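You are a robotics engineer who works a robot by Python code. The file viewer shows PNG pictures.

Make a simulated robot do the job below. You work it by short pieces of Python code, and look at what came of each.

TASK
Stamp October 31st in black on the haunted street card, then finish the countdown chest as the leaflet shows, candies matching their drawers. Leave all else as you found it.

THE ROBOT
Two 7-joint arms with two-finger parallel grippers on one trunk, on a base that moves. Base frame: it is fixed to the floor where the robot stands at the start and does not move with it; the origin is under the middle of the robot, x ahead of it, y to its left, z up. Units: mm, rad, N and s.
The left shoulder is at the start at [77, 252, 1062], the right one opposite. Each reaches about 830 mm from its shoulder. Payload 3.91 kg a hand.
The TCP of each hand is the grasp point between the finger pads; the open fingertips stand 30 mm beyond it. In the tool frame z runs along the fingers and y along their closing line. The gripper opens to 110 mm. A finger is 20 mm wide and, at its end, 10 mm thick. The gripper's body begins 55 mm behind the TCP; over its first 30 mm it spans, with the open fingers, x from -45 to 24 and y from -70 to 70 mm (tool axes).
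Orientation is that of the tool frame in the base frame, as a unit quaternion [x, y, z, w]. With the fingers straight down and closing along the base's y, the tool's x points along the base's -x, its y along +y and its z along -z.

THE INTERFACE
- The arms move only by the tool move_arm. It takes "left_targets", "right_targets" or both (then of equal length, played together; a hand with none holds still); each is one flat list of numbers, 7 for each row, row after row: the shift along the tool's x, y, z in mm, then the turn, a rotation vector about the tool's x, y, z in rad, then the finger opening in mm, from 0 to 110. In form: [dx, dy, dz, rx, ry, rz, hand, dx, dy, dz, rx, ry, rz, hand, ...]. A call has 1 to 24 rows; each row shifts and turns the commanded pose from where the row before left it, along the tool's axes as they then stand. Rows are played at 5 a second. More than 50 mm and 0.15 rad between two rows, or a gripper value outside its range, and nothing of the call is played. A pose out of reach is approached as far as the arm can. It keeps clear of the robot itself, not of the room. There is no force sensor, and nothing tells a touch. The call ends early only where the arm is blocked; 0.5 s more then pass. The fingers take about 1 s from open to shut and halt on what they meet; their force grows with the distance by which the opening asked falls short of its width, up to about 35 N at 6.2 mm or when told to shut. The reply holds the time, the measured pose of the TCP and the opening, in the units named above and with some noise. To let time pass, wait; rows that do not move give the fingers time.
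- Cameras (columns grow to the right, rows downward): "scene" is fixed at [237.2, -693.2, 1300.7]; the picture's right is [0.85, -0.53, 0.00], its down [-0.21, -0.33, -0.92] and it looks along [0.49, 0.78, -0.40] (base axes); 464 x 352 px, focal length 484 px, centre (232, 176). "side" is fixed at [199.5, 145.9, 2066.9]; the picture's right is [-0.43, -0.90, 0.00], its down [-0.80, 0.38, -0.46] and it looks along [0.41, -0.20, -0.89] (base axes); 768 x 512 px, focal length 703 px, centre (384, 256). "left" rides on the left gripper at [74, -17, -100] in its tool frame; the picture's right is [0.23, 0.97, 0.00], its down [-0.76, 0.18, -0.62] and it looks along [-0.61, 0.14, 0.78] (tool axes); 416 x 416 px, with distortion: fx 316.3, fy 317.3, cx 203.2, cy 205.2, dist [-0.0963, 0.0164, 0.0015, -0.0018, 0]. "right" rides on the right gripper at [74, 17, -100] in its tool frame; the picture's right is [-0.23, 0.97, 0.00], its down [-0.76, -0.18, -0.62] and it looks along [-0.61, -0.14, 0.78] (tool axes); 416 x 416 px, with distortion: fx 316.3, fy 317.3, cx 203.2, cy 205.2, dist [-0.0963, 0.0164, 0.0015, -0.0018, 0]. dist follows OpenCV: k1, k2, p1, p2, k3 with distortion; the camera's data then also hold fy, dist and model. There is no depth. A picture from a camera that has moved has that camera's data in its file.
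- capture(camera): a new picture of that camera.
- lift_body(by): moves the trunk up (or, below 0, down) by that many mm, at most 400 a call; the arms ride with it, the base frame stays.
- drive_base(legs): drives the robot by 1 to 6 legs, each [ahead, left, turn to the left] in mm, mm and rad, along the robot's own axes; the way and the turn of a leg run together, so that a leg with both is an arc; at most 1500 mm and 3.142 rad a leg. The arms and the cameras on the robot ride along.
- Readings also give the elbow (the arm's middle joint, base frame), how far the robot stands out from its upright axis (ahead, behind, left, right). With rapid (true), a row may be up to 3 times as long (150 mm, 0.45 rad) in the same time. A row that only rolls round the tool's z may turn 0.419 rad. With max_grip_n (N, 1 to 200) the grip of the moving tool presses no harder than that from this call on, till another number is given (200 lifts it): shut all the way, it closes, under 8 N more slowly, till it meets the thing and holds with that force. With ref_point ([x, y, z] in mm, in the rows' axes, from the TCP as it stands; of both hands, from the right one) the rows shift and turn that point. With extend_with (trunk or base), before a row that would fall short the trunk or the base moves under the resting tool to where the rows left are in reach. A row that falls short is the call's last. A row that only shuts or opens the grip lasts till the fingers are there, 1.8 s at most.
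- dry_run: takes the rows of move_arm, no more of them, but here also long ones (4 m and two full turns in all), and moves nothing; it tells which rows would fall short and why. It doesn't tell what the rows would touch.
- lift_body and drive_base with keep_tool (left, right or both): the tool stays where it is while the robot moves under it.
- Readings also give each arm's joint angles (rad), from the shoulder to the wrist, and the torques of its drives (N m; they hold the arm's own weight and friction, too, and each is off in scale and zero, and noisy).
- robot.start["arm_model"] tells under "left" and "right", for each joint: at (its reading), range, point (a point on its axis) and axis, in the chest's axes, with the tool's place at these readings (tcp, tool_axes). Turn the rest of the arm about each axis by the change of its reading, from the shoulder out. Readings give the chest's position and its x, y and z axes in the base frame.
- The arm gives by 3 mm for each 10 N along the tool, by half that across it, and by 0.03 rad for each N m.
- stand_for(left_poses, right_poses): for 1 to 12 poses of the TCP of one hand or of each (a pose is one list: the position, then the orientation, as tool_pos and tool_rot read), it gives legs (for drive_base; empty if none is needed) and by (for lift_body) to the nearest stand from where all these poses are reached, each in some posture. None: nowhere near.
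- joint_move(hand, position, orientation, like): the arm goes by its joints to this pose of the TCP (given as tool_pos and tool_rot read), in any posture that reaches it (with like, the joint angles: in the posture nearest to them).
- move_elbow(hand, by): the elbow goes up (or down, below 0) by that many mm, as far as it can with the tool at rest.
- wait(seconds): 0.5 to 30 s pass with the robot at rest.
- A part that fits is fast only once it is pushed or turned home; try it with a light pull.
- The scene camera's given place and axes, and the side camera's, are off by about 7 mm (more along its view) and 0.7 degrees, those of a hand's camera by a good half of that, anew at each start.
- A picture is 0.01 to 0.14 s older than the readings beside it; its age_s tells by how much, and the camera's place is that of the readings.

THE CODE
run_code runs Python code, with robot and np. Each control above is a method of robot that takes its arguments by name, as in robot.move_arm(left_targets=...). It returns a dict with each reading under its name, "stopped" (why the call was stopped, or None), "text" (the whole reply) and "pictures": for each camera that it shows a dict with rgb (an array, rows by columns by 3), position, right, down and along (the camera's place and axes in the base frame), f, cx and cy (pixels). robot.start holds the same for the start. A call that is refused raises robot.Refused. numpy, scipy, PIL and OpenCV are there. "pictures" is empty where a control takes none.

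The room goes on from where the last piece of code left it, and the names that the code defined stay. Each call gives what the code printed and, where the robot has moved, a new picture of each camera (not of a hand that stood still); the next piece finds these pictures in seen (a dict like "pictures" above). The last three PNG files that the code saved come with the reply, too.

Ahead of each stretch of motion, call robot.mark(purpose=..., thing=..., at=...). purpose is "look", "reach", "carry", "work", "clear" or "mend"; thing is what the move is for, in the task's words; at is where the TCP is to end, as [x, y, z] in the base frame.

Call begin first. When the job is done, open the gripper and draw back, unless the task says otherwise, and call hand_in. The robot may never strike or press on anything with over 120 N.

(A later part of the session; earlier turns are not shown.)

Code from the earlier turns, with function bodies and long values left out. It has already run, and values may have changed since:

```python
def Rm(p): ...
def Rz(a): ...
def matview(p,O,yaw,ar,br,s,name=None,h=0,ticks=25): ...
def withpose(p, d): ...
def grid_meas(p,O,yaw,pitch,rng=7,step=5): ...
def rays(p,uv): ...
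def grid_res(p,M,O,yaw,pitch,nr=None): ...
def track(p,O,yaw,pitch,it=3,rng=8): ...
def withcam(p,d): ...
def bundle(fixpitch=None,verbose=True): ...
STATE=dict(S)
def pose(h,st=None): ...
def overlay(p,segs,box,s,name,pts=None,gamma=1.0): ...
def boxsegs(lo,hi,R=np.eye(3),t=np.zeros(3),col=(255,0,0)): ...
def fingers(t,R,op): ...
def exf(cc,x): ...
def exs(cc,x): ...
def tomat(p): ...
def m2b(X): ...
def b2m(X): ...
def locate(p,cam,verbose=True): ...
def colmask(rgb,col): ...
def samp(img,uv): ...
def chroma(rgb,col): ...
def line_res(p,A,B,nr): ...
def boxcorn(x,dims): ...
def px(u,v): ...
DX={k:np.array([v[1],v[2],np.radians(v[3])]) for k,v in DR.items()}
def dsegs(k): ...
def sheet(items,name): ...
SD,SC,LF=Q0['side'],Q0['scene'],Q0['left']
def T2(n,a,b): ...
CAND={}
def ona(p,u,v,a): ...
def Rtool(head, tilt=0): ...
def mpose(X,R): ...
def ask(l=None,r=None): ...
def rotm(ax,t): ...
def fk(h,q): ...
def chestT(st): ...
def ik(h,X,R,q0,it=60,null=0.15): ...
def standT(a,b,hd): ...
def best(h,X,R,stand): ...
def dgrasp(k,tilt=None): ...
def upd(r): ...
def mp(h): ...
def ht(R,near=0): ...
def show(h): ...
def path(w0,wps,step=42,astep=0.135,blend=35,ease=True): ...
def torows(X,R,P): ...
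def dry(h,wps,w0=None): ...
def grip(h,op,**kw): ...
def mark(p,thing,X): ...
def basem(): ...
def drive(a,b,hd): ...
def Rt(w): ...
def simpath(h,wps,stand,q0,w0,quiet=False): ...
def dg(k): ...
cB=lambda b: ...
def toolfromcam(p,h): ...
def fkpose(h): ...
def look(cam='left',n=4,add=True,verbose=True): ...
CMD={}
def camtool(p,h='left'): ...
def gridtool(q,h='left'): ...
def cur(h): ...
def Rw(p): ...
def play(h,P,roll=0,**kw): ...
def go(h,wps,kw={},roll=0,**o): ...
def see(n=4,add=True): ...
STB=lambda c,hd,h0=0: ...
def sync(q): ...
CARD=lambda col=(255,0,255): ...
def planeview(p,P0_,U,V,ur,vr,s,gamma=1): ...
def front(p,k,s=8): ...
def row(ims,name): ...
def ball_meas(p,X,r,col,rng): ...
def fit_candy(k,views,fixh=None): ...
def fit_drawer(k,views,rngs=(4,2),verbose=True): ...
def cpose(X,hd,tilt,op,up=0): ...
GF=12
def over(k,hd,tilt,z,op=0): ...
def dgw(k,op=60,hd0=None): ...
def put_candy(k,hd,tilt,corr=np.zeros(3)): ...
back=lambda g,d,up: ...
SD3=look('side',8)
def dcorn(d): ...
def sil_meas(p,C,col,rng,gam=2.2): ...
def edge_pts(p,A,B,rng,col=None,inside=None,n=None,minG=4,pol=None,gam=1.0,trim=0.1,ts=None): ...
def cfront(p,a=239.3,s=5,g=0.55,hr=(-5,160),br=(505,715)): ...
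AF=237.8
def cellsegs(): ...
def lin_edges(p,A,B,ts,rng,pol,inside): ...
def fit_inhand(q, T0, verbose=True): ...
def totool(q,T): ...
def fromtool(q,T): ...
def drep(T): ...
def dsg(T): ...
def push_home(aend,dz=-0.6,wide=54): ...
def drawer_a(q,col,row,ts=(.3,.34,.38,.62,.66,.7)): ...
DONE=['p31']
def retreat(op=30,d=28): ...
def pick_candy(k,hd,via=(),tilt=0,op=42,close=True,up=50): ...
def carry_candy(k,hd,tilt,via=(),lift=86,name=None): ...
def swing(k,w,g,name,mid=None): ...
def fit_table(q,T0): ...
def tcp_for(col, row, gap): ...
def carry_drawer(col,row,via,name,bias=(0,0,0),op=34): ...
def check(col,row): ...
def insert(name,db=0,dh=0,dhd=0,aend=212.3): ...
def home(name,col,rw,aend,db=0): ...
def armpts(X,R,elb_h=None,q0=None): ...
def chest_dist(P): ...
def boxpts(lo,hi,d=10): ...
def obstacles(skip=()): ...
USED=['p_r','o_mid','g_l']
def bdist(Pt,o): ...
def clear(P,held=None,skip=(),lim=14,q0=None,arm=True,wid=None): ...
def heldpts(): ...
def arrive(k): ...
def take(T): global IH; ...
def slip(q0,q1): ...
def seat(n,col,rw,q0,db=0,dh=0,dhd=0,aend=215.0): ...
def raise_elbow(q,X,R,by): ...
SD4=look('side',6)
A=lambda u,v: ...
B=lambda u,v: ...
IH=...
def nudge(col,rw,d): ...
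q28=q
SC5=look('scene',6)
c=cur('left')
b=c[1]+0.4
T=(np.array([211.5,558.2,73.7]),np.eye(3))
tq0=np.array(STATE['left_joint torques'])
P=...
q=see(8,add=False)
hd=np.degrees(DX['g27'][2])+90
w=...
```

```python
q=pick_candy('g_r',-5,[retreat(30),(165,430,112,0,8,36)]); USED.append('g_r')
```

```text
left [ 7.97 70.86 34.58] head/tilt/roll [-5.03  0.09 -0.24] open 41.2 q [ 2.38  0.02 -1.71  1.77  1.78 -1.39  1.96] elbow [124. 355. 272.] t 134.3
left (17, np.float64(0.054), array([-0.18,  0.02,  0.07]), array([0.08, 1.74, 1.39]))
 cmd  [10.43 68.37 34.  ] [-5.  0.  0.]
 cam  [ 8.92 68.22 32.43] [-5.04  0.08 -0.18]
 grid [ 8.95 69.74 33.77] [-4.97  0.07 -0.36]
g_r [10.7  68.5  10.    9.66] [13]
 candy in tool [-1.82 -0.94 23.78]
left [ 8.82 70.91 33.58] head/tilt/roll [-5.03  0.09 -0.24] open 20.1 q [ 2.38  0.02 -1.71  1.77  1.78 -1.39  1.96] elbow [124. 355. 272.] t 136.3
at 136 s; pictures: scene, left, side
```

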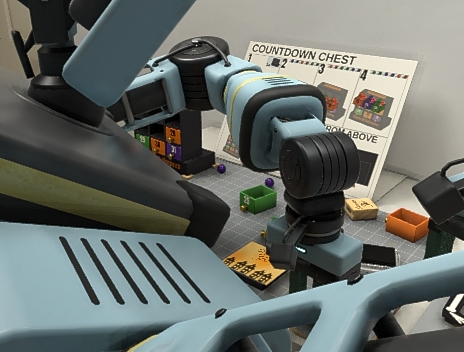

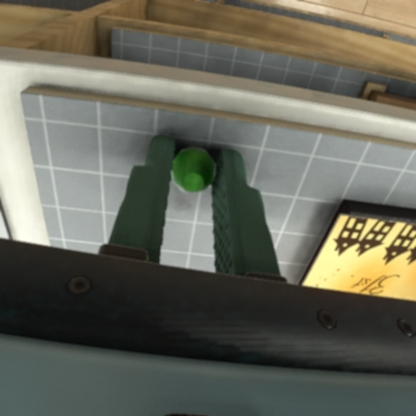

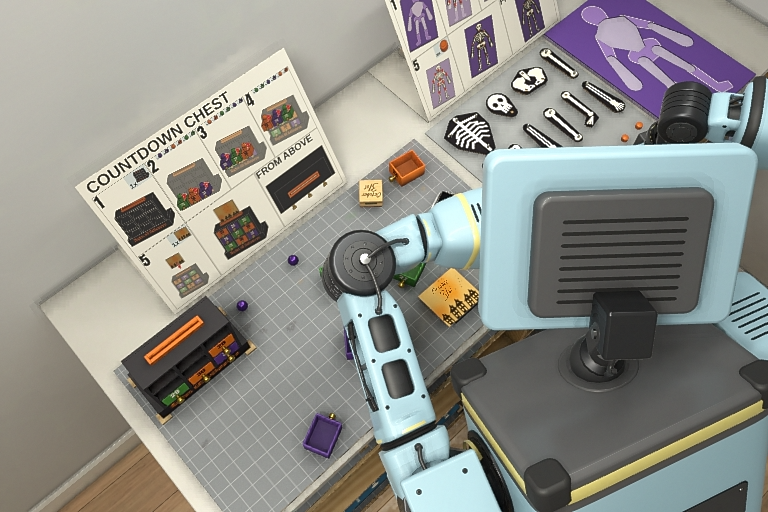

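```python
hd=np.degrees(DX['g27'][2])+90
q,e=carry_candy('g27',hd,4,name='green candy into drawer 27')
```

```text
left [152.1  208.29  70.08] head/tilt/roll [21.73  3.84 -0.15] open 20.1 q [ 2.48  0.49 -1.78  1.87  1.78 -1.48  2.05] elbow [140. 512. 287.] t 138.3
left (66, np.float64(0.036), array([0.03, 0.08, 0.05]), array([1.07, 0.49, 1.5 ]))
 cmd  [153.84 205.42  69.94] [21.83  4.    0.  ]
 cam  [152.47 207.06  68.61] [21.77  3.87 -0.28]
 grid [153.38 207.66  70.04] [21.82  3.81 -0.22]
g27 [156.09 206.42] -68.3 moved [0.69 0.38] -0.1 58 0.26
 candy off the middle [-2.16  0.32  0.09]
at 138 s; pictures: scene, left, side, a.png
```

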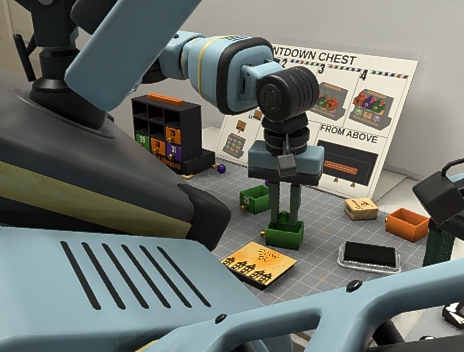

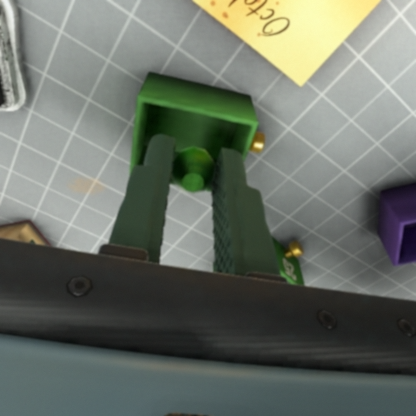

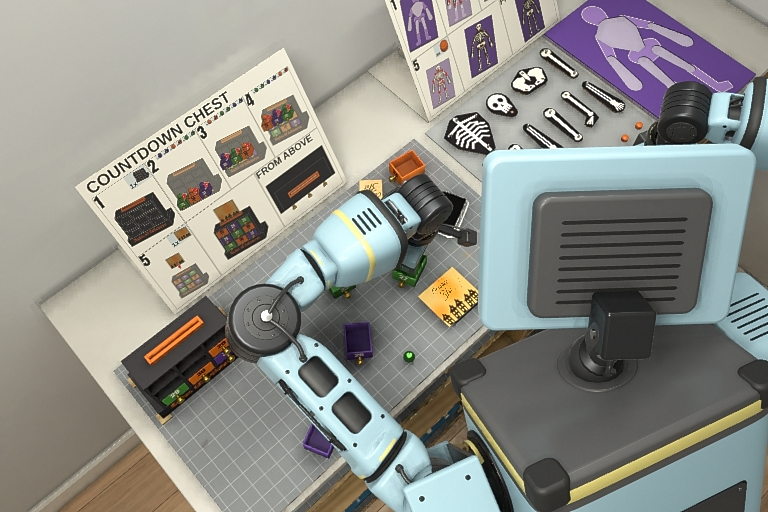

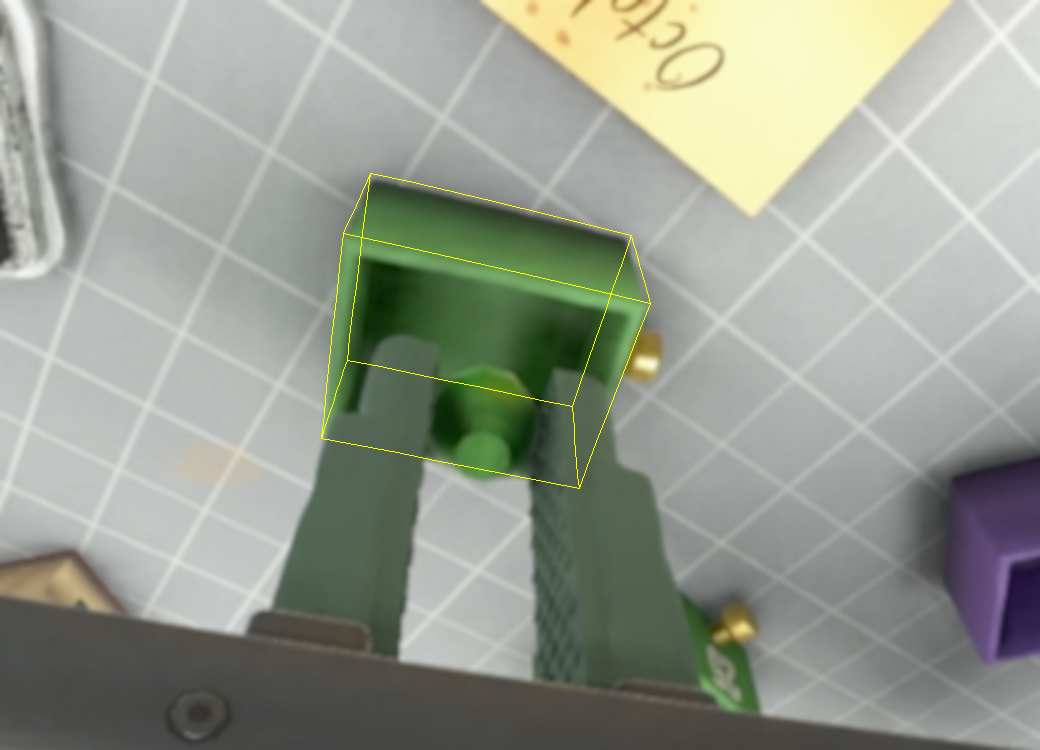

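```python
def swing(k,w,g,name,mid=None,skip=()):
    mark('reach',name,g); pre=back(g,10,38)
    if mid is None:
        mid=(w+pre)/2; mid[2]=84; mid[4]=20; mid[5]=26
    r1=np.r_[w[:2],62,w[3:5],24.5]; r2=np.r_[w[:2],80,w[3:5],24.5]
    P=np.vstack([r1,r2,path(r2,[mid,pre],blend=14)])
    play('left',P); show('left')
    q=see(6); old=DX[k].copy(); fit_drawer(k,[q],rngs=(6,3,2)); ok=np.linalg.norm(DX[k][:2]-old[:2])<2.5 and abs(DX[k][2]-old[2])<0.05
    overlay(q,dsegs(k),(0,0,416,300),2.5,'b.png',gamma=0.7)
    if ok: DX[k]=(old+DX[k])/2
    return q,ok
w=put_candy('g27',hd,4,corr=-Rz(DX['g27'][2])@e*[0.6,0.6,0])
q,ok=swing('g27',w,dgw('g27',56),'drawer 27')
print(ok,gridtool(q)[0]-CMD['left'][0])
```

```text
left [153.17 207.02  42.98] head/tilt/roll [21.51  4.06 -0.21] open 24.0 q [ 2.44  0.49 -1.8   1.89  1.73 -1.44  2.07] elbow [146. 507. 274.] t 139.8
left [138.22 246.77  73.38] head/tilt/roll [-68.2   30.2    0.24] open 56.2 q [ 2.42  0.92 -1.74  2.29  1.46 -1.05  0.58] elbow [109. 646. 250.] t 143.7
left (67, np.float64(0.034), array([-0.02,  0.06,  0.08]), array([-1.1 ,  1.42, -0.18]))
 cmd  [139.96 244.57  73.  ] [-68.17  30.     0.  ]
 cam  [139.92 245.33  73.02] [-68.19  30.19   0.24]
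 grid [138.9  246.8   72.83] [-68.11  30.19   0.18]
g27 [155.7  206.67] -68.0 moved [0.3  0.63] 0.1 74 0.25
True [-1.06  2.23 -0.17]
at 144 s; pictures: scene, left, side, b.png
```

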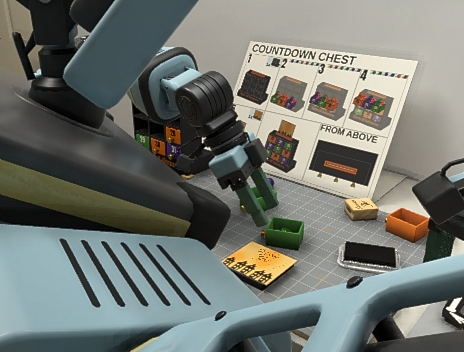

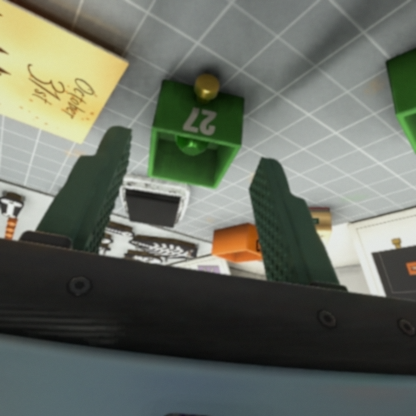

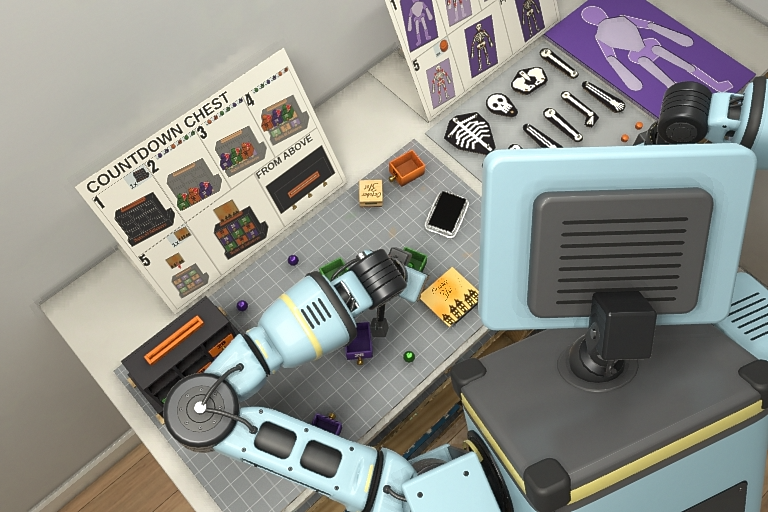

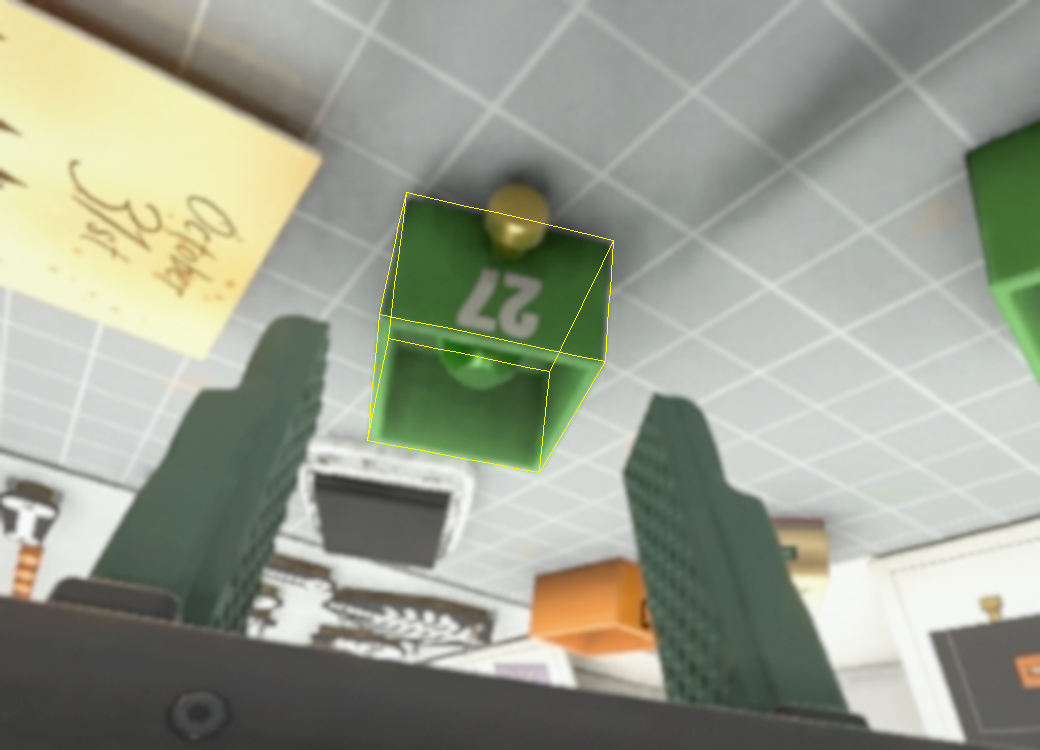

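```python
def descend_take(k,op=56,corr=(0,-1,0)):
    g=dgw(k,op,hd0=cur('left')[3])+np.r_[corr,0,0,0]
    go('left',[g],step=25); q,T=arrive(k); X,R=gridtool(q); e=T[1].T@(X-T[0])
    if abs(e[1])<3 and -7<e[0]<0 and 32.5<e[2]<38: return take(T)
    raise RuntimeError('off')
q=descend_take('g27'); c=cur('left')
VIA=[(c[0]+2,c[1]+3,88,c[3],30,34),(148,510,125,-42,30,34),(152,595,116,-5,30,34)]
clear(path(c,VIA+[(156,611,111,0,30,34),(171,611,109,0,30,34)],blend=14,step=25),heldpts(),skip=['g27','g27k','mat'],lim=20,wid=46)
q,e=carry_drawer('M',1,VIA,'drawer 27 into the centre cell',bias=(0,-1.0,0))
```

```text
left [142.6  237.96  34.28] head/tilt/roll [-68.2   30.2    0.24] open 56.2 q [ 2.37  0.88 -1.81  2.27  1.34 -0.99  0.63] elbow [120. 632. 238.] t 144.7
left (32, np.float64(0.035), array([-0.01,  0.09,  0.12]), array([-1.15,  0.66,  0.29]))
 cmd  [143.8  234.59  35.  ] [-68.1  30.    0. ]
 cam  [143.06 235.85  33.07] [-68.25  30.21   0.24]
 grid [142.06 236.62  33.3 ] [-68.13  30.19   0.16]
 table fit change [0.59 0.24] 0.01 [-0.03, 0.21, 0.18, -0.24, 0.0, -0.06]
 tcp in drawer frame [-5.6  -1.47 33.3 ] yaw diff -0.029390155131920892
left [142.6  237.96  34.38] head/tilt/roll [-68.2   30.2    0.24] open 45.8 q [ 2.36  0.88 -1.81  2.27  1.34 -0.99  0.63] elbow [120. 632. 238.] t 145.7
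left (38, np.float64(0.027), array([-0.01,  0.04,  0.14]), array([-1.04,  0.6 , -0.  ]))
 cmd  [143.8  234.59  35.  ] [-68.1  30.    0. ]
 cam  [143.1  235.84  33.04] [-68.25  30.24   0.27]
 grid [142.28 236.57  33.02] [-68.1   30.24   0.23]
 table fit change [0.08 0.18] 0.27 [0.14, 0.18, 0.14, -0.11, 1.12, -1.02]
 IH [11.84  0.22 31.32] [  5.54   0.43 -33.02]
20 rows; close: ['held-chest 4@19', 'held-oMK 5@15', 'fing-card 13@0'] ik err 0.0 margin 0.07 [ 2.61  1.87 -1.64  2.38  1.37 -1.59  0.81]
left [170.67 610.59 106.78] head/tilt/roll [-0.27 30.24  0.04] open 45.7 q [ 2.49  1.88 -1.56  2.38  1.37 -1.53  0.81] elbow [-134.  814.  168.] t 149.2
left (39, np.float64(0.049), array([-0.  ,  0.13,  0.04]), array([-1.19, -0.17,  1.37]))
 cmd  [171.06 609.75 107.97] [ 0.   30.24  0.23]
 cam  [172.48 610.64 106.03] [-0.13 30.28 -0.05]
 grid [171.18 610.54 107.15] [-0.09 30.16 -0.05]
 drawer front-bottom [176.67 610.72  74.12] back-bottom [232.87 610.63  74.04] ypr [-0.09  0.08 -0.28]
 in-hand change [ 1.65  0.53 -0.75] [-0.02 -0.52  0.04] res [np.float64(0.0), np.float64(-0.01), np.float64(0.15), np.float64(0.05), np.float64(-0.48), np.float64(-0.01)]
 drawer front-bottom [178.32 611.24  73.36] back-bottom [234.52 611.19  73.8 ] ypr [-0.05 -0.44 -0.3 ]
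 back end off the cell [-4.11 -0.19 -1.03]
at 149 s; pictures: scene, left, side, a.png
```

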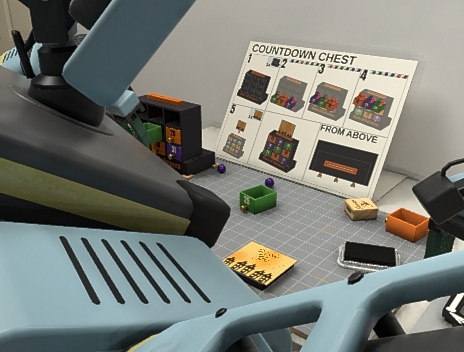

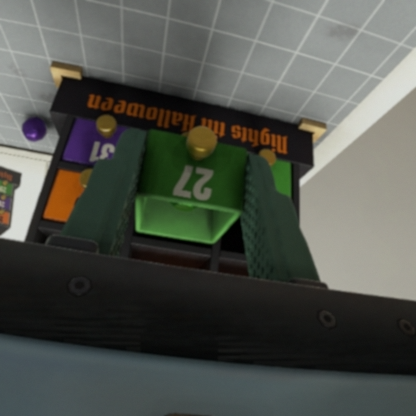

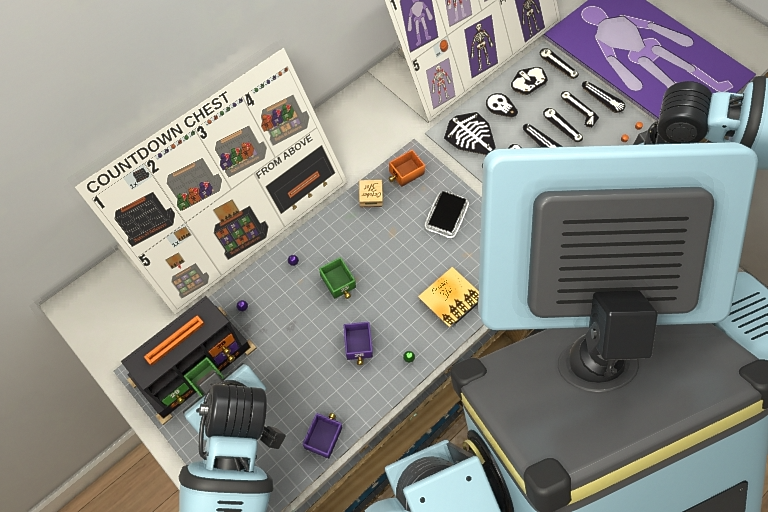

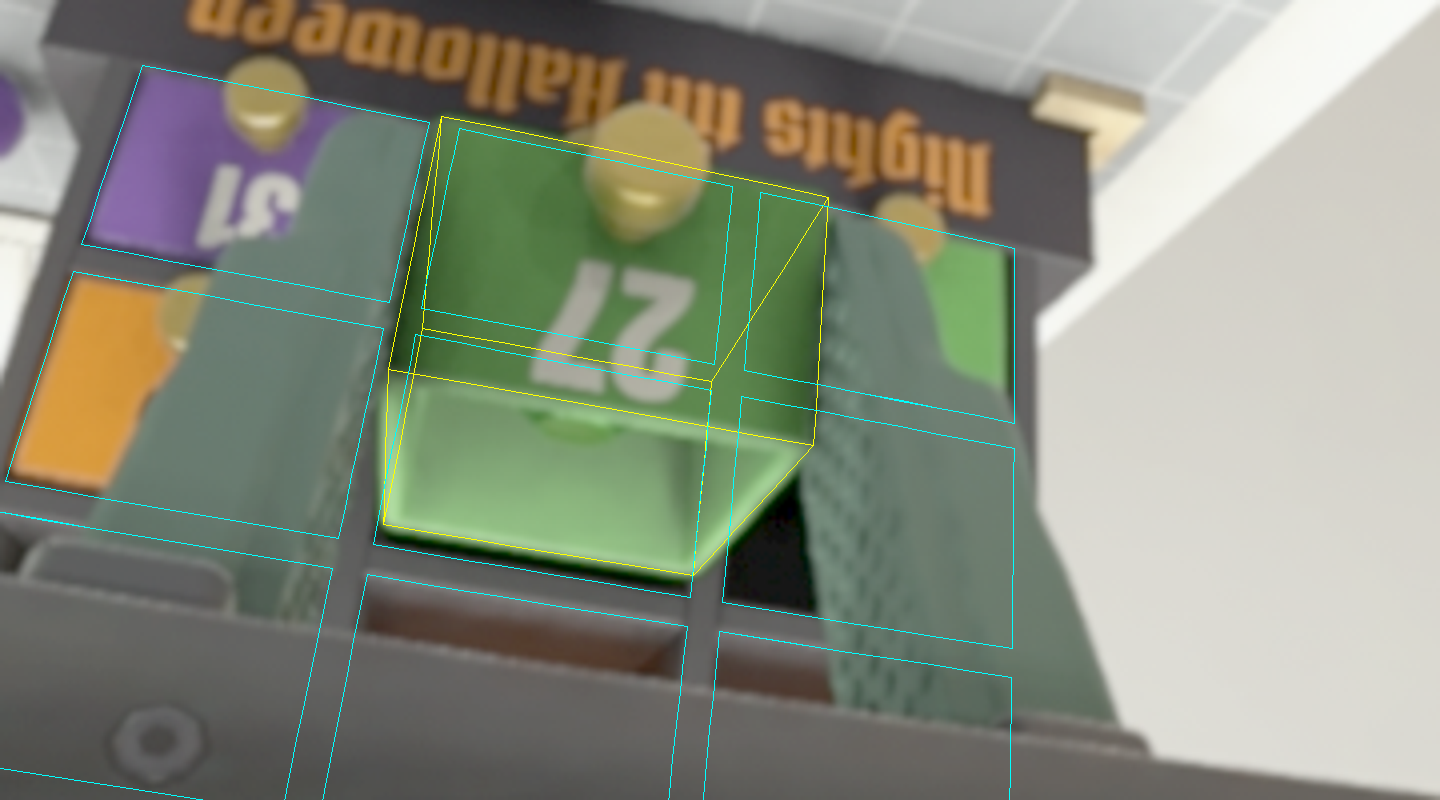

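```python
q=seat(27,'M',1,q,db=0.2,dh=0.8,aend=214.8)
```

```text
left [212.38 612.36 107.18] head/tilt/roll [-0.55 30.22 -0.12] open 45.7 q [ 2.45  1.78 -1.57  2.25  1.34 -1.48  0.78] elbow [-105.  807.  181.] t 151.1
left (10, np.float64(0.042), array([ 0.17, -0.02,  0.02]), array([-1.28, -0.5 ,  0.82]))
 cmd  [212.3  609.95 108.77] [ 0.   30.24  0.23]
 cam  [212.07 610.95 106.63] [-0.27 30.25 -0.11]
 grid [210.8  610.63 107.53] [-0.25 30.26  0.06]
 drawer front-bottom [216.36 610.86  74.51] back-bottom [272.56 610.61  74.54] ypr [-0.25 -0.02 -0.17]
 dtorque [ 1.87  0.64  0.31 -0.11 -0.1  -0.06  0.12]
 slip px 0 0 1.0
left [212.85 610.85 108.18] head/tilt/roll [-0.16 30.13  0.03] open 24.9 q [ 2.46  1.77 -1.57  2.25  1.34 -1.49  0.79] elbow [-102.  809.  180.] t 155.8
left (10, np.float64(0.029), array([0.15, 0.01, 0.2 ]), array([ 0.16, -0.56, -0.59]))
 cmd  [214.8  609.95 108.17] [ 0.   30.24  0.  ]
 cam  [213.32 610.66 108.45] [-0.1  30.15 -0.1 ]
 grid [213.42 610.62 107.88] [ 0.1  30.14  0.04]
 dtorque [ 0.29 -0.3  -0.14  0.24 -0.03  0.18 -0.08]
at 156 s; pictures: scene, left, side, a.png
```

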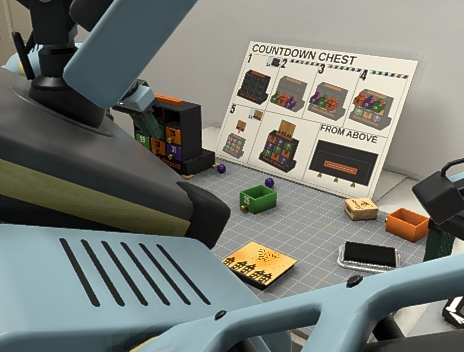

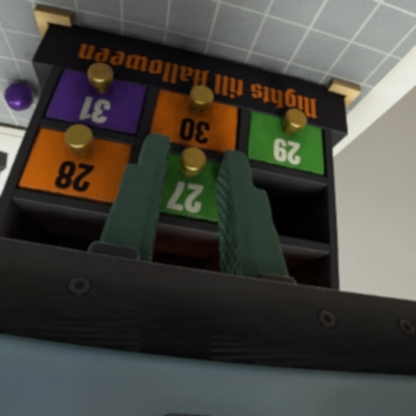

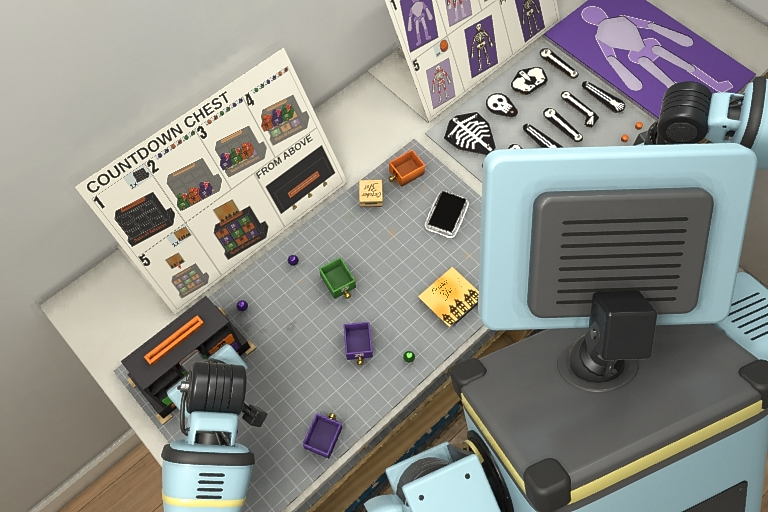

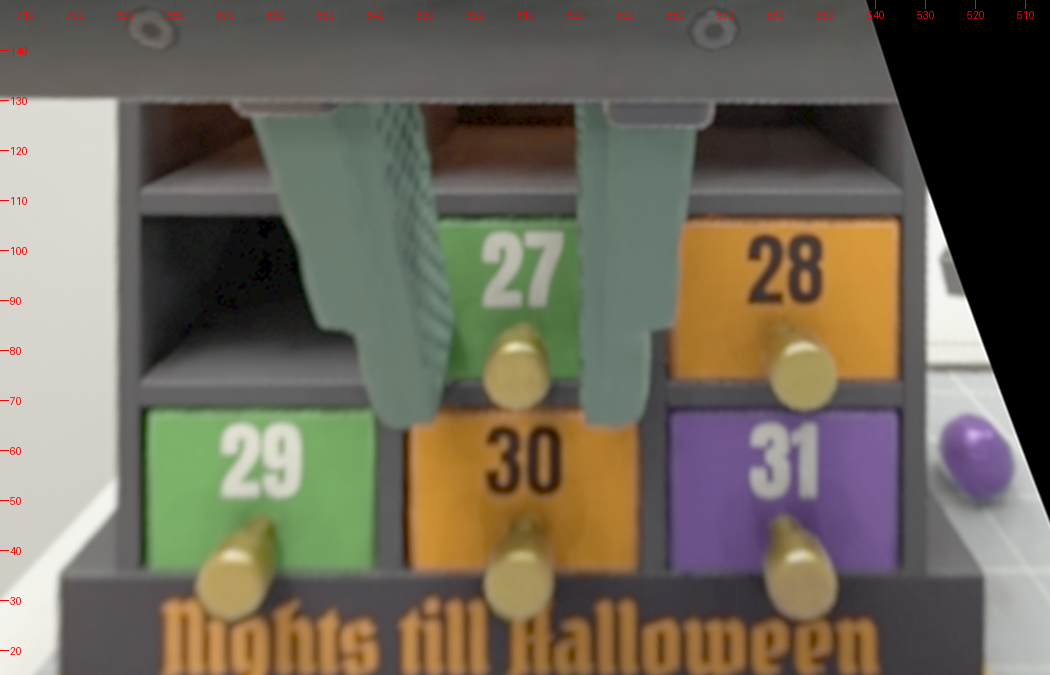

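```python
DONE.append('g27')
for hd_,tl in [(55,25),(70,20),(85,12),(85,20)]:
    w=cpose(CAND['p_l'],hd_,tl,38,0); u=w+[0,-8,50,0,0,0]
    print('--',hd_,tl,w)
    P=path(cur('left'),[retreat(30),(175,440,112,hd_/3,20,36),(270,410,98,hd_,tl,38),u],step=30)
    qq=clear(P,skip=['mat','g27K'],lim=20)
    for by in (0,80):
        q2,el=raise_elbow(qq,u[:3],Rtool(hd_,tl),by) if by else (qq,None); print(by,el,end=' '); q3=clear(path(u,[w],step=20),skip=['p_l'],lim=30,q0=q2)
def ugrasp(k,back_,tl,z,op=58,hd0=0):
    x=DX[k]; hd=np.degrees(x[2]); hd+=360*np.round((hd0-hd)/360)
    return np.r_[np.r_[x[:2],0]+Rz(x[2])@[-28.1+back_,0,z],hd,tl,op]
g=ugrasp('p26',5,3,38); hd=np.degrees(DX['p26'][2])+90
W=[u,over('p26',hd,5,62),over('p26',hd,5,20),over('p26',hd,5,62),g+[0,0,40,0,0,0],g,g+[0,0,50,0,0,0],(140,500,120,-20,3,46),(165,663,115,0,3,46),(223,663,113,0,3,46),(188,663,109,0,30,46)]
clear(path(w,W,step=30,blend=10),skip=['mat','p26','p26k','p_l'],lim=15,q0=q3)
dry('left',[retreat(30),(175,440,112,28,20,36),(270,410,98,85,20,38),u,w]+W)
```

```text
-- 55 25 [301.18 472.08  32.66  55.    25.    38.  ]
14 rows; close: ['body-chest 11@13', 'fing-oMK 12@1', 'fing-chest 14@0'] ik err 0.0 margin 0.12 [ 2.36  0.99 -1.68  1.8   1.32 -1.83  2.04]
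0 None 4 rows; close: ['fing-mat 1@3', 'body-chest 2@3', 'fing-plinth 11@3', 'forearm-chest 12@3', 'fing-chest 22@3', 'forearm-holder 24@3'] ik err 0.0 margin 0.19 [ 2.28  1.02 -1.73  1.82  1.26 -1.74  2.07]
80 [ 85.13 647.83 318.75] 4 rows; close: ['fing-mat 1@3', 'body-chest 2@3', 'fing-plinth 11@3', 'fing-chest 22@3'] ik err 0.0 margin 0.19 [ 2.72  0.89 -2.32  1.82  1.47 -1.45  2.13]
-- 70 20 [304.32 472.7   33.49  70.    20.    38.  ]
15 rows; close: ['fing-oMK 11@1', 'fing-chest 15@0', 'body-chest 18@14'] ik err 0.0 margin 0.10 [ 2.35  0.96 -1.67  1.68  1.43 -1.86  2.23]
0 None 4 rows; close: ['fing-mat 2@3', 'forearm-chest 10@3', 'body-chest 10@3', 'forearm-holder 16@3', 'fing-plinth 17@3', 'fing-chest 28@3'] ik err 0.0 margin 0.16 [ 2.28  0.99 -1.7   1.71  1.38 -1.77  2.25]
80 [ 90.7  639.23 317.8 ] 4 rows; close: ['fing-mat 2@3', 'body-chest 10@3', 'fing-plinth 17@3', 'fing-chest 28@3'] ik err 0.0 margin 0.21 [ 2.69  0.87 -2.3   1.71  1.62 -1.47  2.27]
-- 85 12 [306.79 475.56  34.45  85.    12.    38.  ]
17 rows; close: ['fing-oMK 11@1', 'fing-chest 14@0'] ik err 0.0 margin 0.13 [ 2.34  0.97 -1.63  1.59  1.55 -1.84  2.42]
0 None 4 rows; close: ['fing-mat 3@3', 'forearm-holder 8@3', 'forearm-chest 11@3', 'body-chest 15@3', 'fing-plinth 24@3'] ik err 0.0 margin 0.19 [ 2.26  1.   -1.67  1.62  1.5  -1.74  2.42]
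80 [ 88.57 645.33 314.68] 4 rows; close: ['fing-mat 3@3', 'body-chest 15@3', 'fing-plinth 24@3'] ik err 0.0 margin 0.21 [ 2.7   0.89 -2.31  1.62  1.77 -1.44  2.4 ]
-- 85 20 [306.49 472.22  33.49  85.    20.    38.  ]
17 rows; close: ['fing-oMK 11@1', 'fing-chest 14@0'] ik err 0.0 margin 0.05 [ 2.35  0.91 -1.67  1.59  1.48 -1.91  2.45]
0 None 4 rows; close: ['fing-mat 2@3', 'forearm-chest 9@3', 'forearm-holder 11@3', 'fing-plinth 24@3', 'body-chest 27@3'] ik err 0.0 margin 0.11 [ 2.27  0.94 -1.7   1.62  1.43 -1.82  2.47]
80 [113.08 643.19 237.36] 4 rows; close: ['fing-mat 2@3', 'forearm-chest 9@3', 'forearm-holder 11@3', 'fing-plinth 24@3', 'body-chest 27@3'] ik err 0.0 margin 0.11 [ 2.27  0.94 -1.7   1.62  1.43 -1.82  2.47]
41 rows; close: ['fing-chest 6@36', 'body-holder 11@36', 'fing-g27K 12@36'] ik err 0.0 margin 0.09 [ 2.33  1.93 -1.43  2.24  1.41 -1.45  0.63]
17 rows: every row is in reach
at 156 s; pictures: scene, side
```

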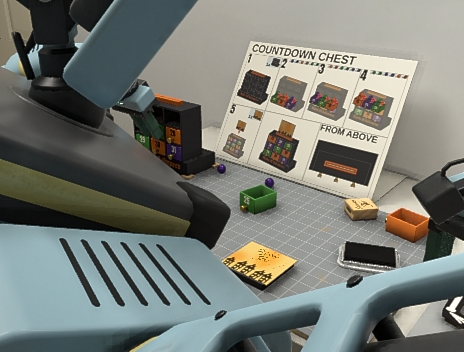

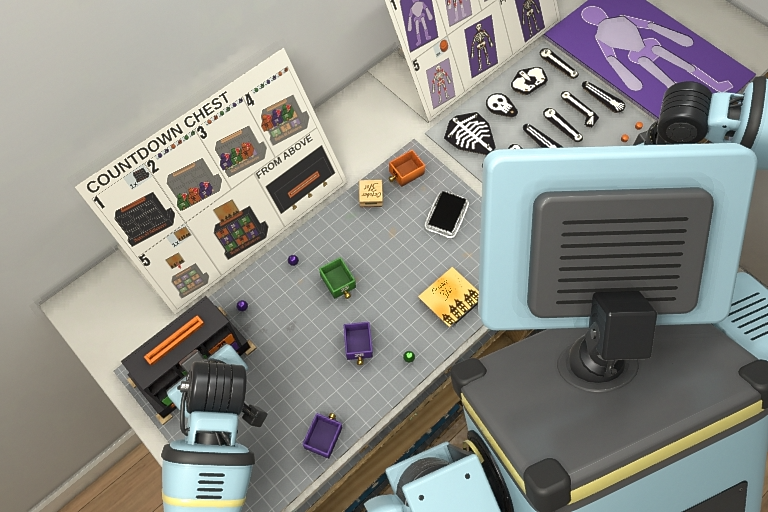

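```python
w=cpose(CAND['p_l'],80,14,38,-0.3); u=w+[0,-8,52,0,0,0]; mark('reach','purple candy',w)
go('left',[retreat(38),(172,440,112,26,18,36),(268,410,100,76,14,38),u],blend=30)
r=upd(robot.move_elbow(hand='left',by=70)); show('left')
q=see(); fit_candy('p_l',[q,SD3],10)
clear(path(cur('left'),[w],step=20),skip=['p_l'],lim=35);
```

```text
left [305.77 467.4   86.48] head/tilt/roll [79.95 13.51 -0.04] open 37.2 q [ 2.39  0.98 -1.69  1.62  1.54 -1.82  2.34] elbow [103. 663. 243.] t 159.1
left [305.54 467.99  83.58] head/tilt/roll [79.87 13.5  -0.03] open 37.2 q [ 2.72  0.9  -2.2   1.62  1.75 -1.58  2.32] elbow [ 88. 651. 310.] t 160.5
left (82, np.float64(0.031), array([-0.03, -0.04,  0.09]), array([ 0.81, -0.06,  0.06]))
 cmd  [306.2  466.85  85.97] [80. 14.  0.]
 cam  [305.89 467.24  85.87] [79.89 13.54 -0.06]
 grid [306.59 467.14  85.88] [79.98 13.52 -0.1 ]
p_l [307.7  480.72  10.     9.94] [22, 24]
4 rows; close: ['fing-mat 2@3', 'body-chest 12@3', 'fing-plinth 21@3', 'fing-chest 32@3'] ik err 0.0 margin 0.26 [ 2.65  0.92 -2.24  1.65  1.69 -1.49  2.36]
at 160 s; pictures: scene, left, side
```

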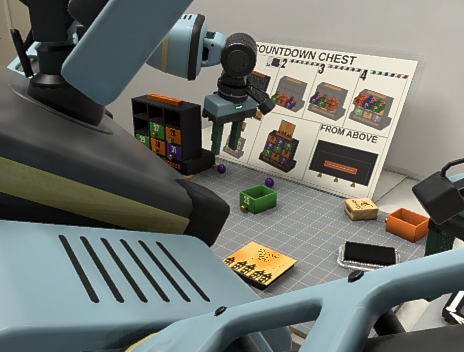

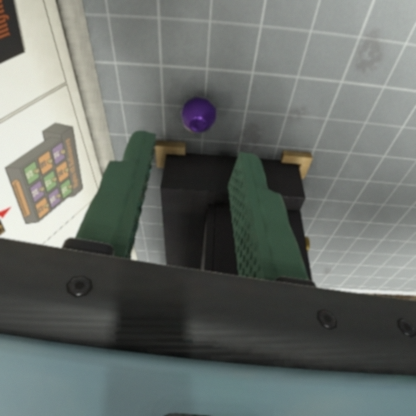

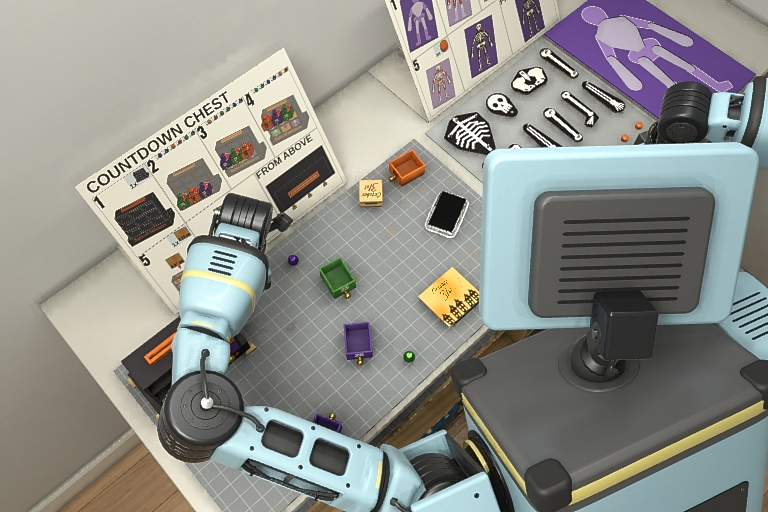

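```python
w=cpose(CAND['p_l'],80,14,38,-0.3)+[0,-0.5,0.6,0,0,0]
go('left',[w],step=22)
q=see(); X,R=gridtool(q); e=R.T@(CAND['p_l']-X); print(e)
assert abs(e[0])<4 and abs(e[1])<4 and 21<e[2]<27
grip('left',8,max_grip_n=GF); USED.append('p_l'); assert 18<STATE['left_opening']<22
hd=np.degrees(DX['p26'][2])+90; c=cur('left')
W=[(c[0],c[1]-12,84,80,14,8),(250,420,88,70,10,8),over('p26',hd,5,64,8),over('p26',hd,5,46,8)]
clear(path(c,W,step=20,blend=20),skip=['mat'],lim=25)
mark('carry','purple candy into drawer 26',over('p26',hd,5,19.5))
go('left',W,blend=20)
q=see(6); X,R=gridtool(q); old=DX['p26'].copy(); fit_drawer('p26',[q,SD4,LF]); e=Rz(DX['p26'][2]).T@(X+24*R[:,2]-np.r_[DX['p26'][:2],46]); print(e)
overlay(q,dsegs('p26'),(0,0,416,300),2.5,'a.png',gamma=0.7);
```

```text
left [306.46 477.34  35.18] head/tilt/roll [79.87 13.5  -0.03] open 37.2 q [ 2.56  0.96 -2.09  1.65  1.63 -1.55  2.35] elbow [ 97. 661. 271.] t 161.6
left (39, np.float64(0.027), array([-0.04,  0.07,  0.06]), array([1.21, 0.05, 0.69]))
 cmd  [306.66 474.34  34.57] [80. 14.  0.]
 cam  [305.98 476.    34.79] [79.92 13.52 -0.22]
 grid [306.98 475.99  35.4 ] [79.98 13.47 -0.15]
[ 1.27  0.18 25.82]
left [306.49 477.44  35.18] head/tilt/roll [79.85 13.49 -0.19] open 20.0 q [ 2.56  0.96 -2.09  1.65  1.63 -1.55  2.35] elbow [ 97. 661. 271.] t 163.3
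15 rows; close: ['fing-p26 7@14', 'body-chest 15@0'] ik err 0.0 margin 0.20 [ 2.67  0.96 -1.94  2.32  1.79 -1.5   2.55]
left [109.36 375.28  70.18] head/tilt/roll [53.1   5.01 -0.45] open 19.5 q [ 2.61  0.99 -1.86  2.33  1.78 -1.55  2.55] elbow [ 86. 671. 280.] t 165.4
left (67, np.float64(0.024), array([ 0.02, -0.01,  0.16]), array([ 1.  , -0.38, -0.3 ]))
 cmd  [111.52 371.07  69.91] [53.2  5.   0. ]
 cam  [110.35 373.85  69.76] [53.01  5.02 -0.27]
 grid [111.16 373.61  69.49] [53.18  5.04 -0.27]
p26 [113.42 372.86] -37.0 moved [0.64 0.12] -0.2 169 0.36
[-2.15  1.35 -0.42]
at 165 s; pictures: scene, left, side, a.png
```

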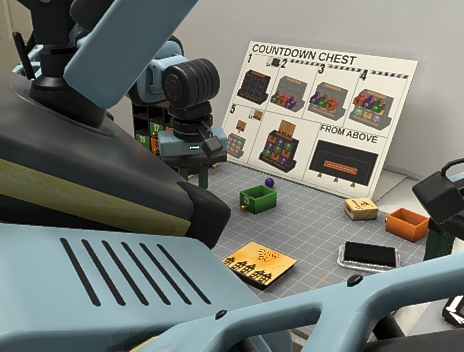

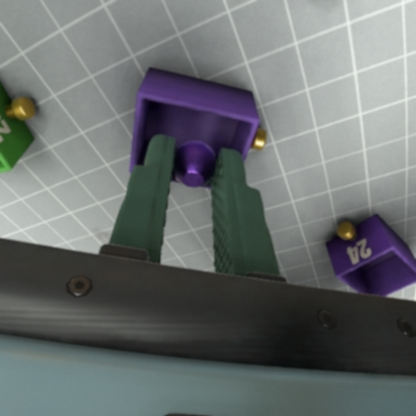

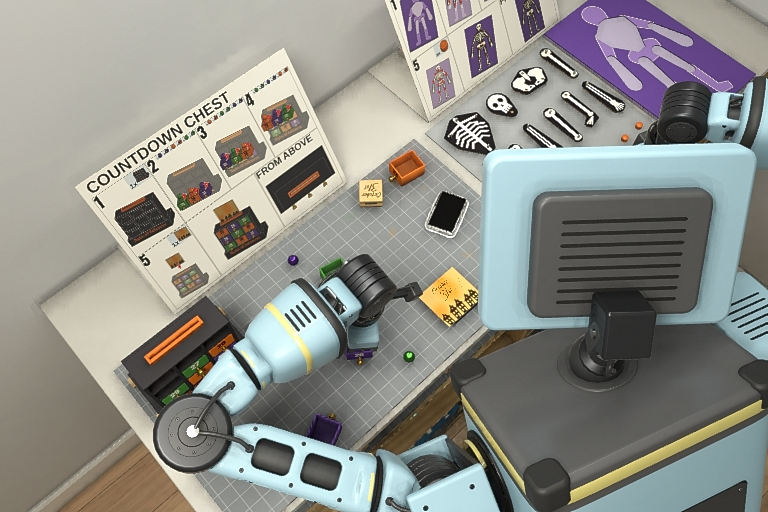

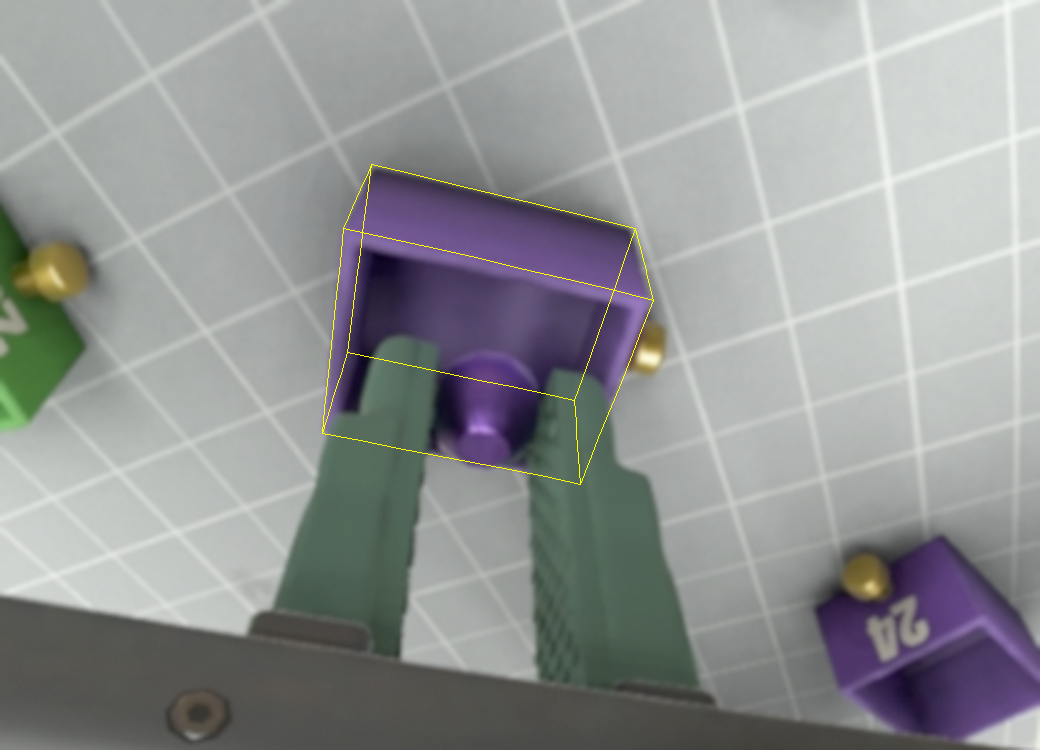

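```python
w=put_candy('p26',hd,5,corr=-Rz(DX['p26'][2])@e*[0.6,0.6,0]+[0,0,0.8])
g=ugrasp('p26',4.5,3,38,56)
def back(g,d,up): return g+np.r_[-d*np.cos(np.radians(g[3])),-d*np.sin(np.radians(g[3])),up,0,0,0]
mark('reach','drawer 26',g); pre=back(g,0,36); mid=(w+pre)/2; mid[2]=82; mid[5]=26
r1=np.r_[w[:2],62,w[3:5],24.5]; r2=np.r_[w[:2],80,w[3:5],24.5]
play('left',np.vstack([r1,r2,path(r2,[mid,pre],blend=14)])); show('left')
q=see(6); old=DX['p26'].copy(); fit_drawer('p26',[q],rngs=(6,3,2))
overlay(q,dsegs('p26'),(0,0,416,300),2.5,'b.png',gamma=0.7);
```

```text
left [110.62 372.27  44.08] head/tilt/roll [53.12  4.55 -0.12] open 24.7 q [ 2.58  0.98 -1.92  2.33  1.72 -1.49  2.56] elbow [ 89. 667. 269.] t 166.9
left [ 92.2  390.47  75.38] head/tilt/roll [-37.24   3.03  -0.05] open 55.7 q [ 2.57  1.13 -1.77  2.41  1.79 -1.53  0.95] elbow [ 64. 702. 262.] t 170.6
left (73, np.float64(0.038), array([0.16, 0.04, 0.1 ]), array([ 0.52, -0.94,  0.59]))
 cmd  [ 94.56 387.05  74.  ] [-36.96   3.     0.  ]
 cam  [ 92.55 388.68  73.84] [-37.11   3.13  -0.08]
 grid [ 93.07 388.13  74.27] [-37.     3.     0.01]
p26 [112.99 373.11] -36.9 moved [-0.43  0.25] 0.0 64 0.34
at 171 s; pictures: scene, left, side, b.png
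```

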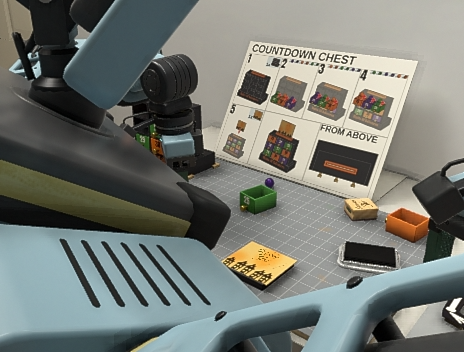

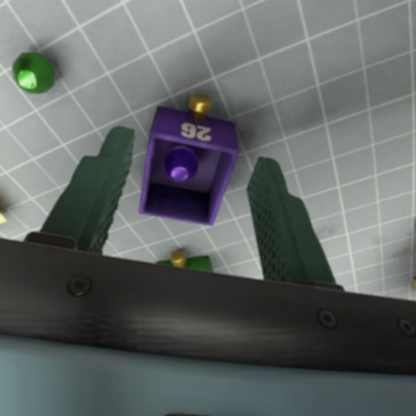

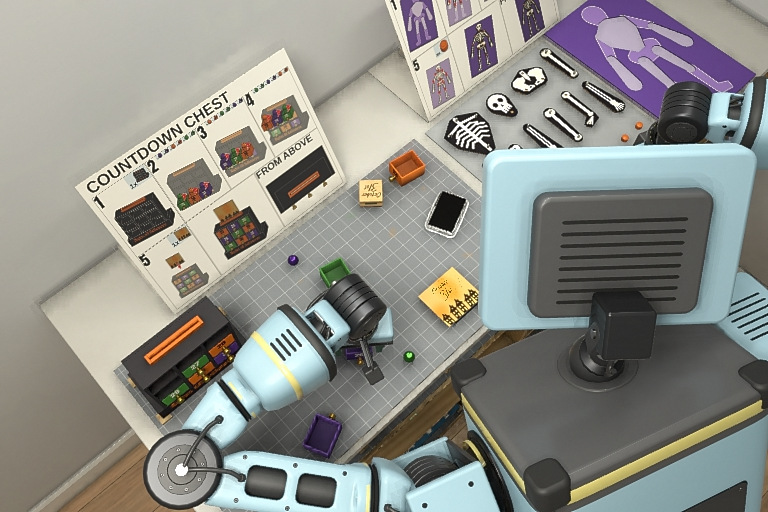

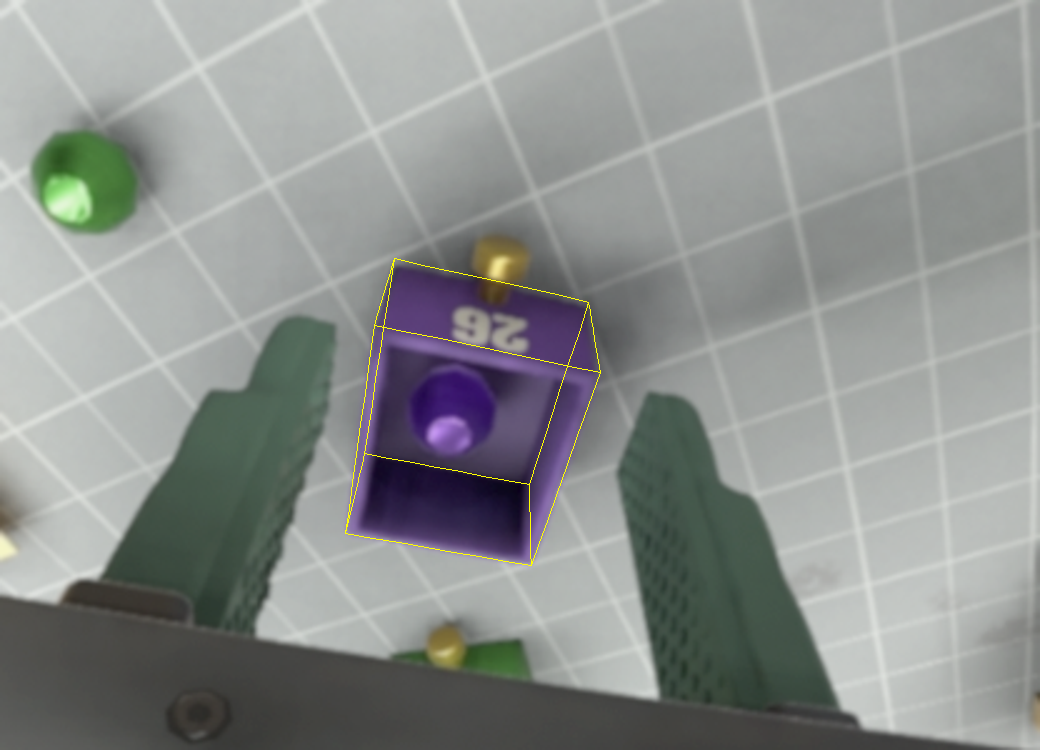

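```python
g=ugrasp('p26',5.5,3,38,56)+[0.5,-0.7,0,0,0,0]
go('left',[g],step=25); q,T=arrive('p26'); X,R=gridtool(q); e=T[1].T@(X-T[0])
assert abs(e[1])<3
q=take(T); q26=q; c=cur('left'); X,R=tcp_for('L',1,5); print(X)
VIA=[(c[0]+2,c[1]+2,88,c[3],3,34),(135,500,120,-22,3,34),(152,645,118,-3,3,34)]
clear(path(c,VIA+[(X[0]-16,663,X[2]+2,0,3,34),(X[0],663,X[2],0,3,34)],blend=14,step=25),heldpts(),skip=['p26','p26k','mat'],lim=20,wid=46)
q,e=carry_drawer('L',1,VIA,'drawer 26 into the middle left cell',bias=(0,-1.2,0)); slip(q26,q)
```

```text
left [ 93.38 388.53  39.48] head/tilt/roll [-37.24   3.03  -0.05] open 55.7 q [ 2.48  1.13 -1.81  2.43  1.68 -1.48  0.97] elbow [ 71. 701. 241.] t 171.5
left (37, np.float64(0.051), array([0.09, 0.14, 0.08]), array([-0.64,  0.67,  0.21]))
 cmd  [ 95.42 385.99  38.  ] [-36.93   3.     0.  ]
 cam  [ 94.55 386.19  38.77] [-37.18   3.2    0.01]
 grid [ 93.73 387.11  38.74] [-37.1    3.03   0.  ]
 table fit change [ 0.91 -0.2 ] 0.34 [0.16, -0.8, 0.41, -0.42, -0.13, 1.22]
 tcp in drawer frame [ 3.38 -0.2  38.74] yaw diff -0.5219440085209612
left [ 93.47 388.5   39.58] head/tilt/roll [-37.24   3.03  -0.05] open 45.8 q [ 2.48  1.13 -1.81  2.43  1.68 -1.48  0.97] elbow [ 71. 701. 241.] t 172.7
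left (43, np.float64(0.038), array([0.08, 0.12, 0.06]), array([-0.77, -0.03,  0.09]))
 cmd  [ 95.42 385.99  38.  ] [-36.93   3.     0.  ]
 cam  [ 94.62 386.3   38.79] [-37.17   3.21   0.03]
 grid [ 93.7  386.48  38.68] [-37.11   3.07   0.02]
 table fit change [0.04 0.02] 0.66 [0.18, -0.48, 0.5, -0.3, -0.06, 1.34]
 IH [ 5.76  0.34 38.42] [ -3.69   0.27 -38.68]
[180.29 663.15 113.63]
16 rows; close: ['held-chest 4@15', 'held-g27K 16@13'] ik err 0.0 margin 0.05 [ 2.68  1.7  -1.71  1.96  1.63 -1.93  0.61]
left [179.75 665.27 112.18] head/tilt/roll [-0.05  2.77 -0.07] open 45.8 q [ 2.55  1.71 -1.6   1.96  1.64 -1.91  0.59] elbow [-77. 802. 187.] t 175.3
left (37, np.float64(0.052), array([ 0.08, -0.05,  0.08]), array([-0.95, -1.45, -0.78]))
 cmd  [180.29 661.95 113.63] [-0.    3.07  0.02]
 cam  [181.04 665.08 113.02] [-0.07  2.96 -0.04]
 grid [180.16 663.87 112.32] [0.01 3.01 0.03]
 drawer front-bottom [176.42 664.23  73.65] back-bottom [232.62 664.24  73.59] ypr [0.01 0.06 0.01]
 in-hand change [ 0.25  0.07 -0.02] [-0.01  0.88  0.48] res [np.float64(0.04), np.float64(-0.12), np.float64(0.28), np.float64(-0.28), np.float64(-0.22), np.float64(0.29)]
 drawer front-bottom [176.67 664.3   73.63] back-bottom [232.86 664.78  72.71] ypr [0.49 0.94 0.01]
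 back end off the cell [-5.06  1.01 -1.8 ]
 slip px 0 0 0.96
at 175 s; pictures: scene, left, side, a.png
```

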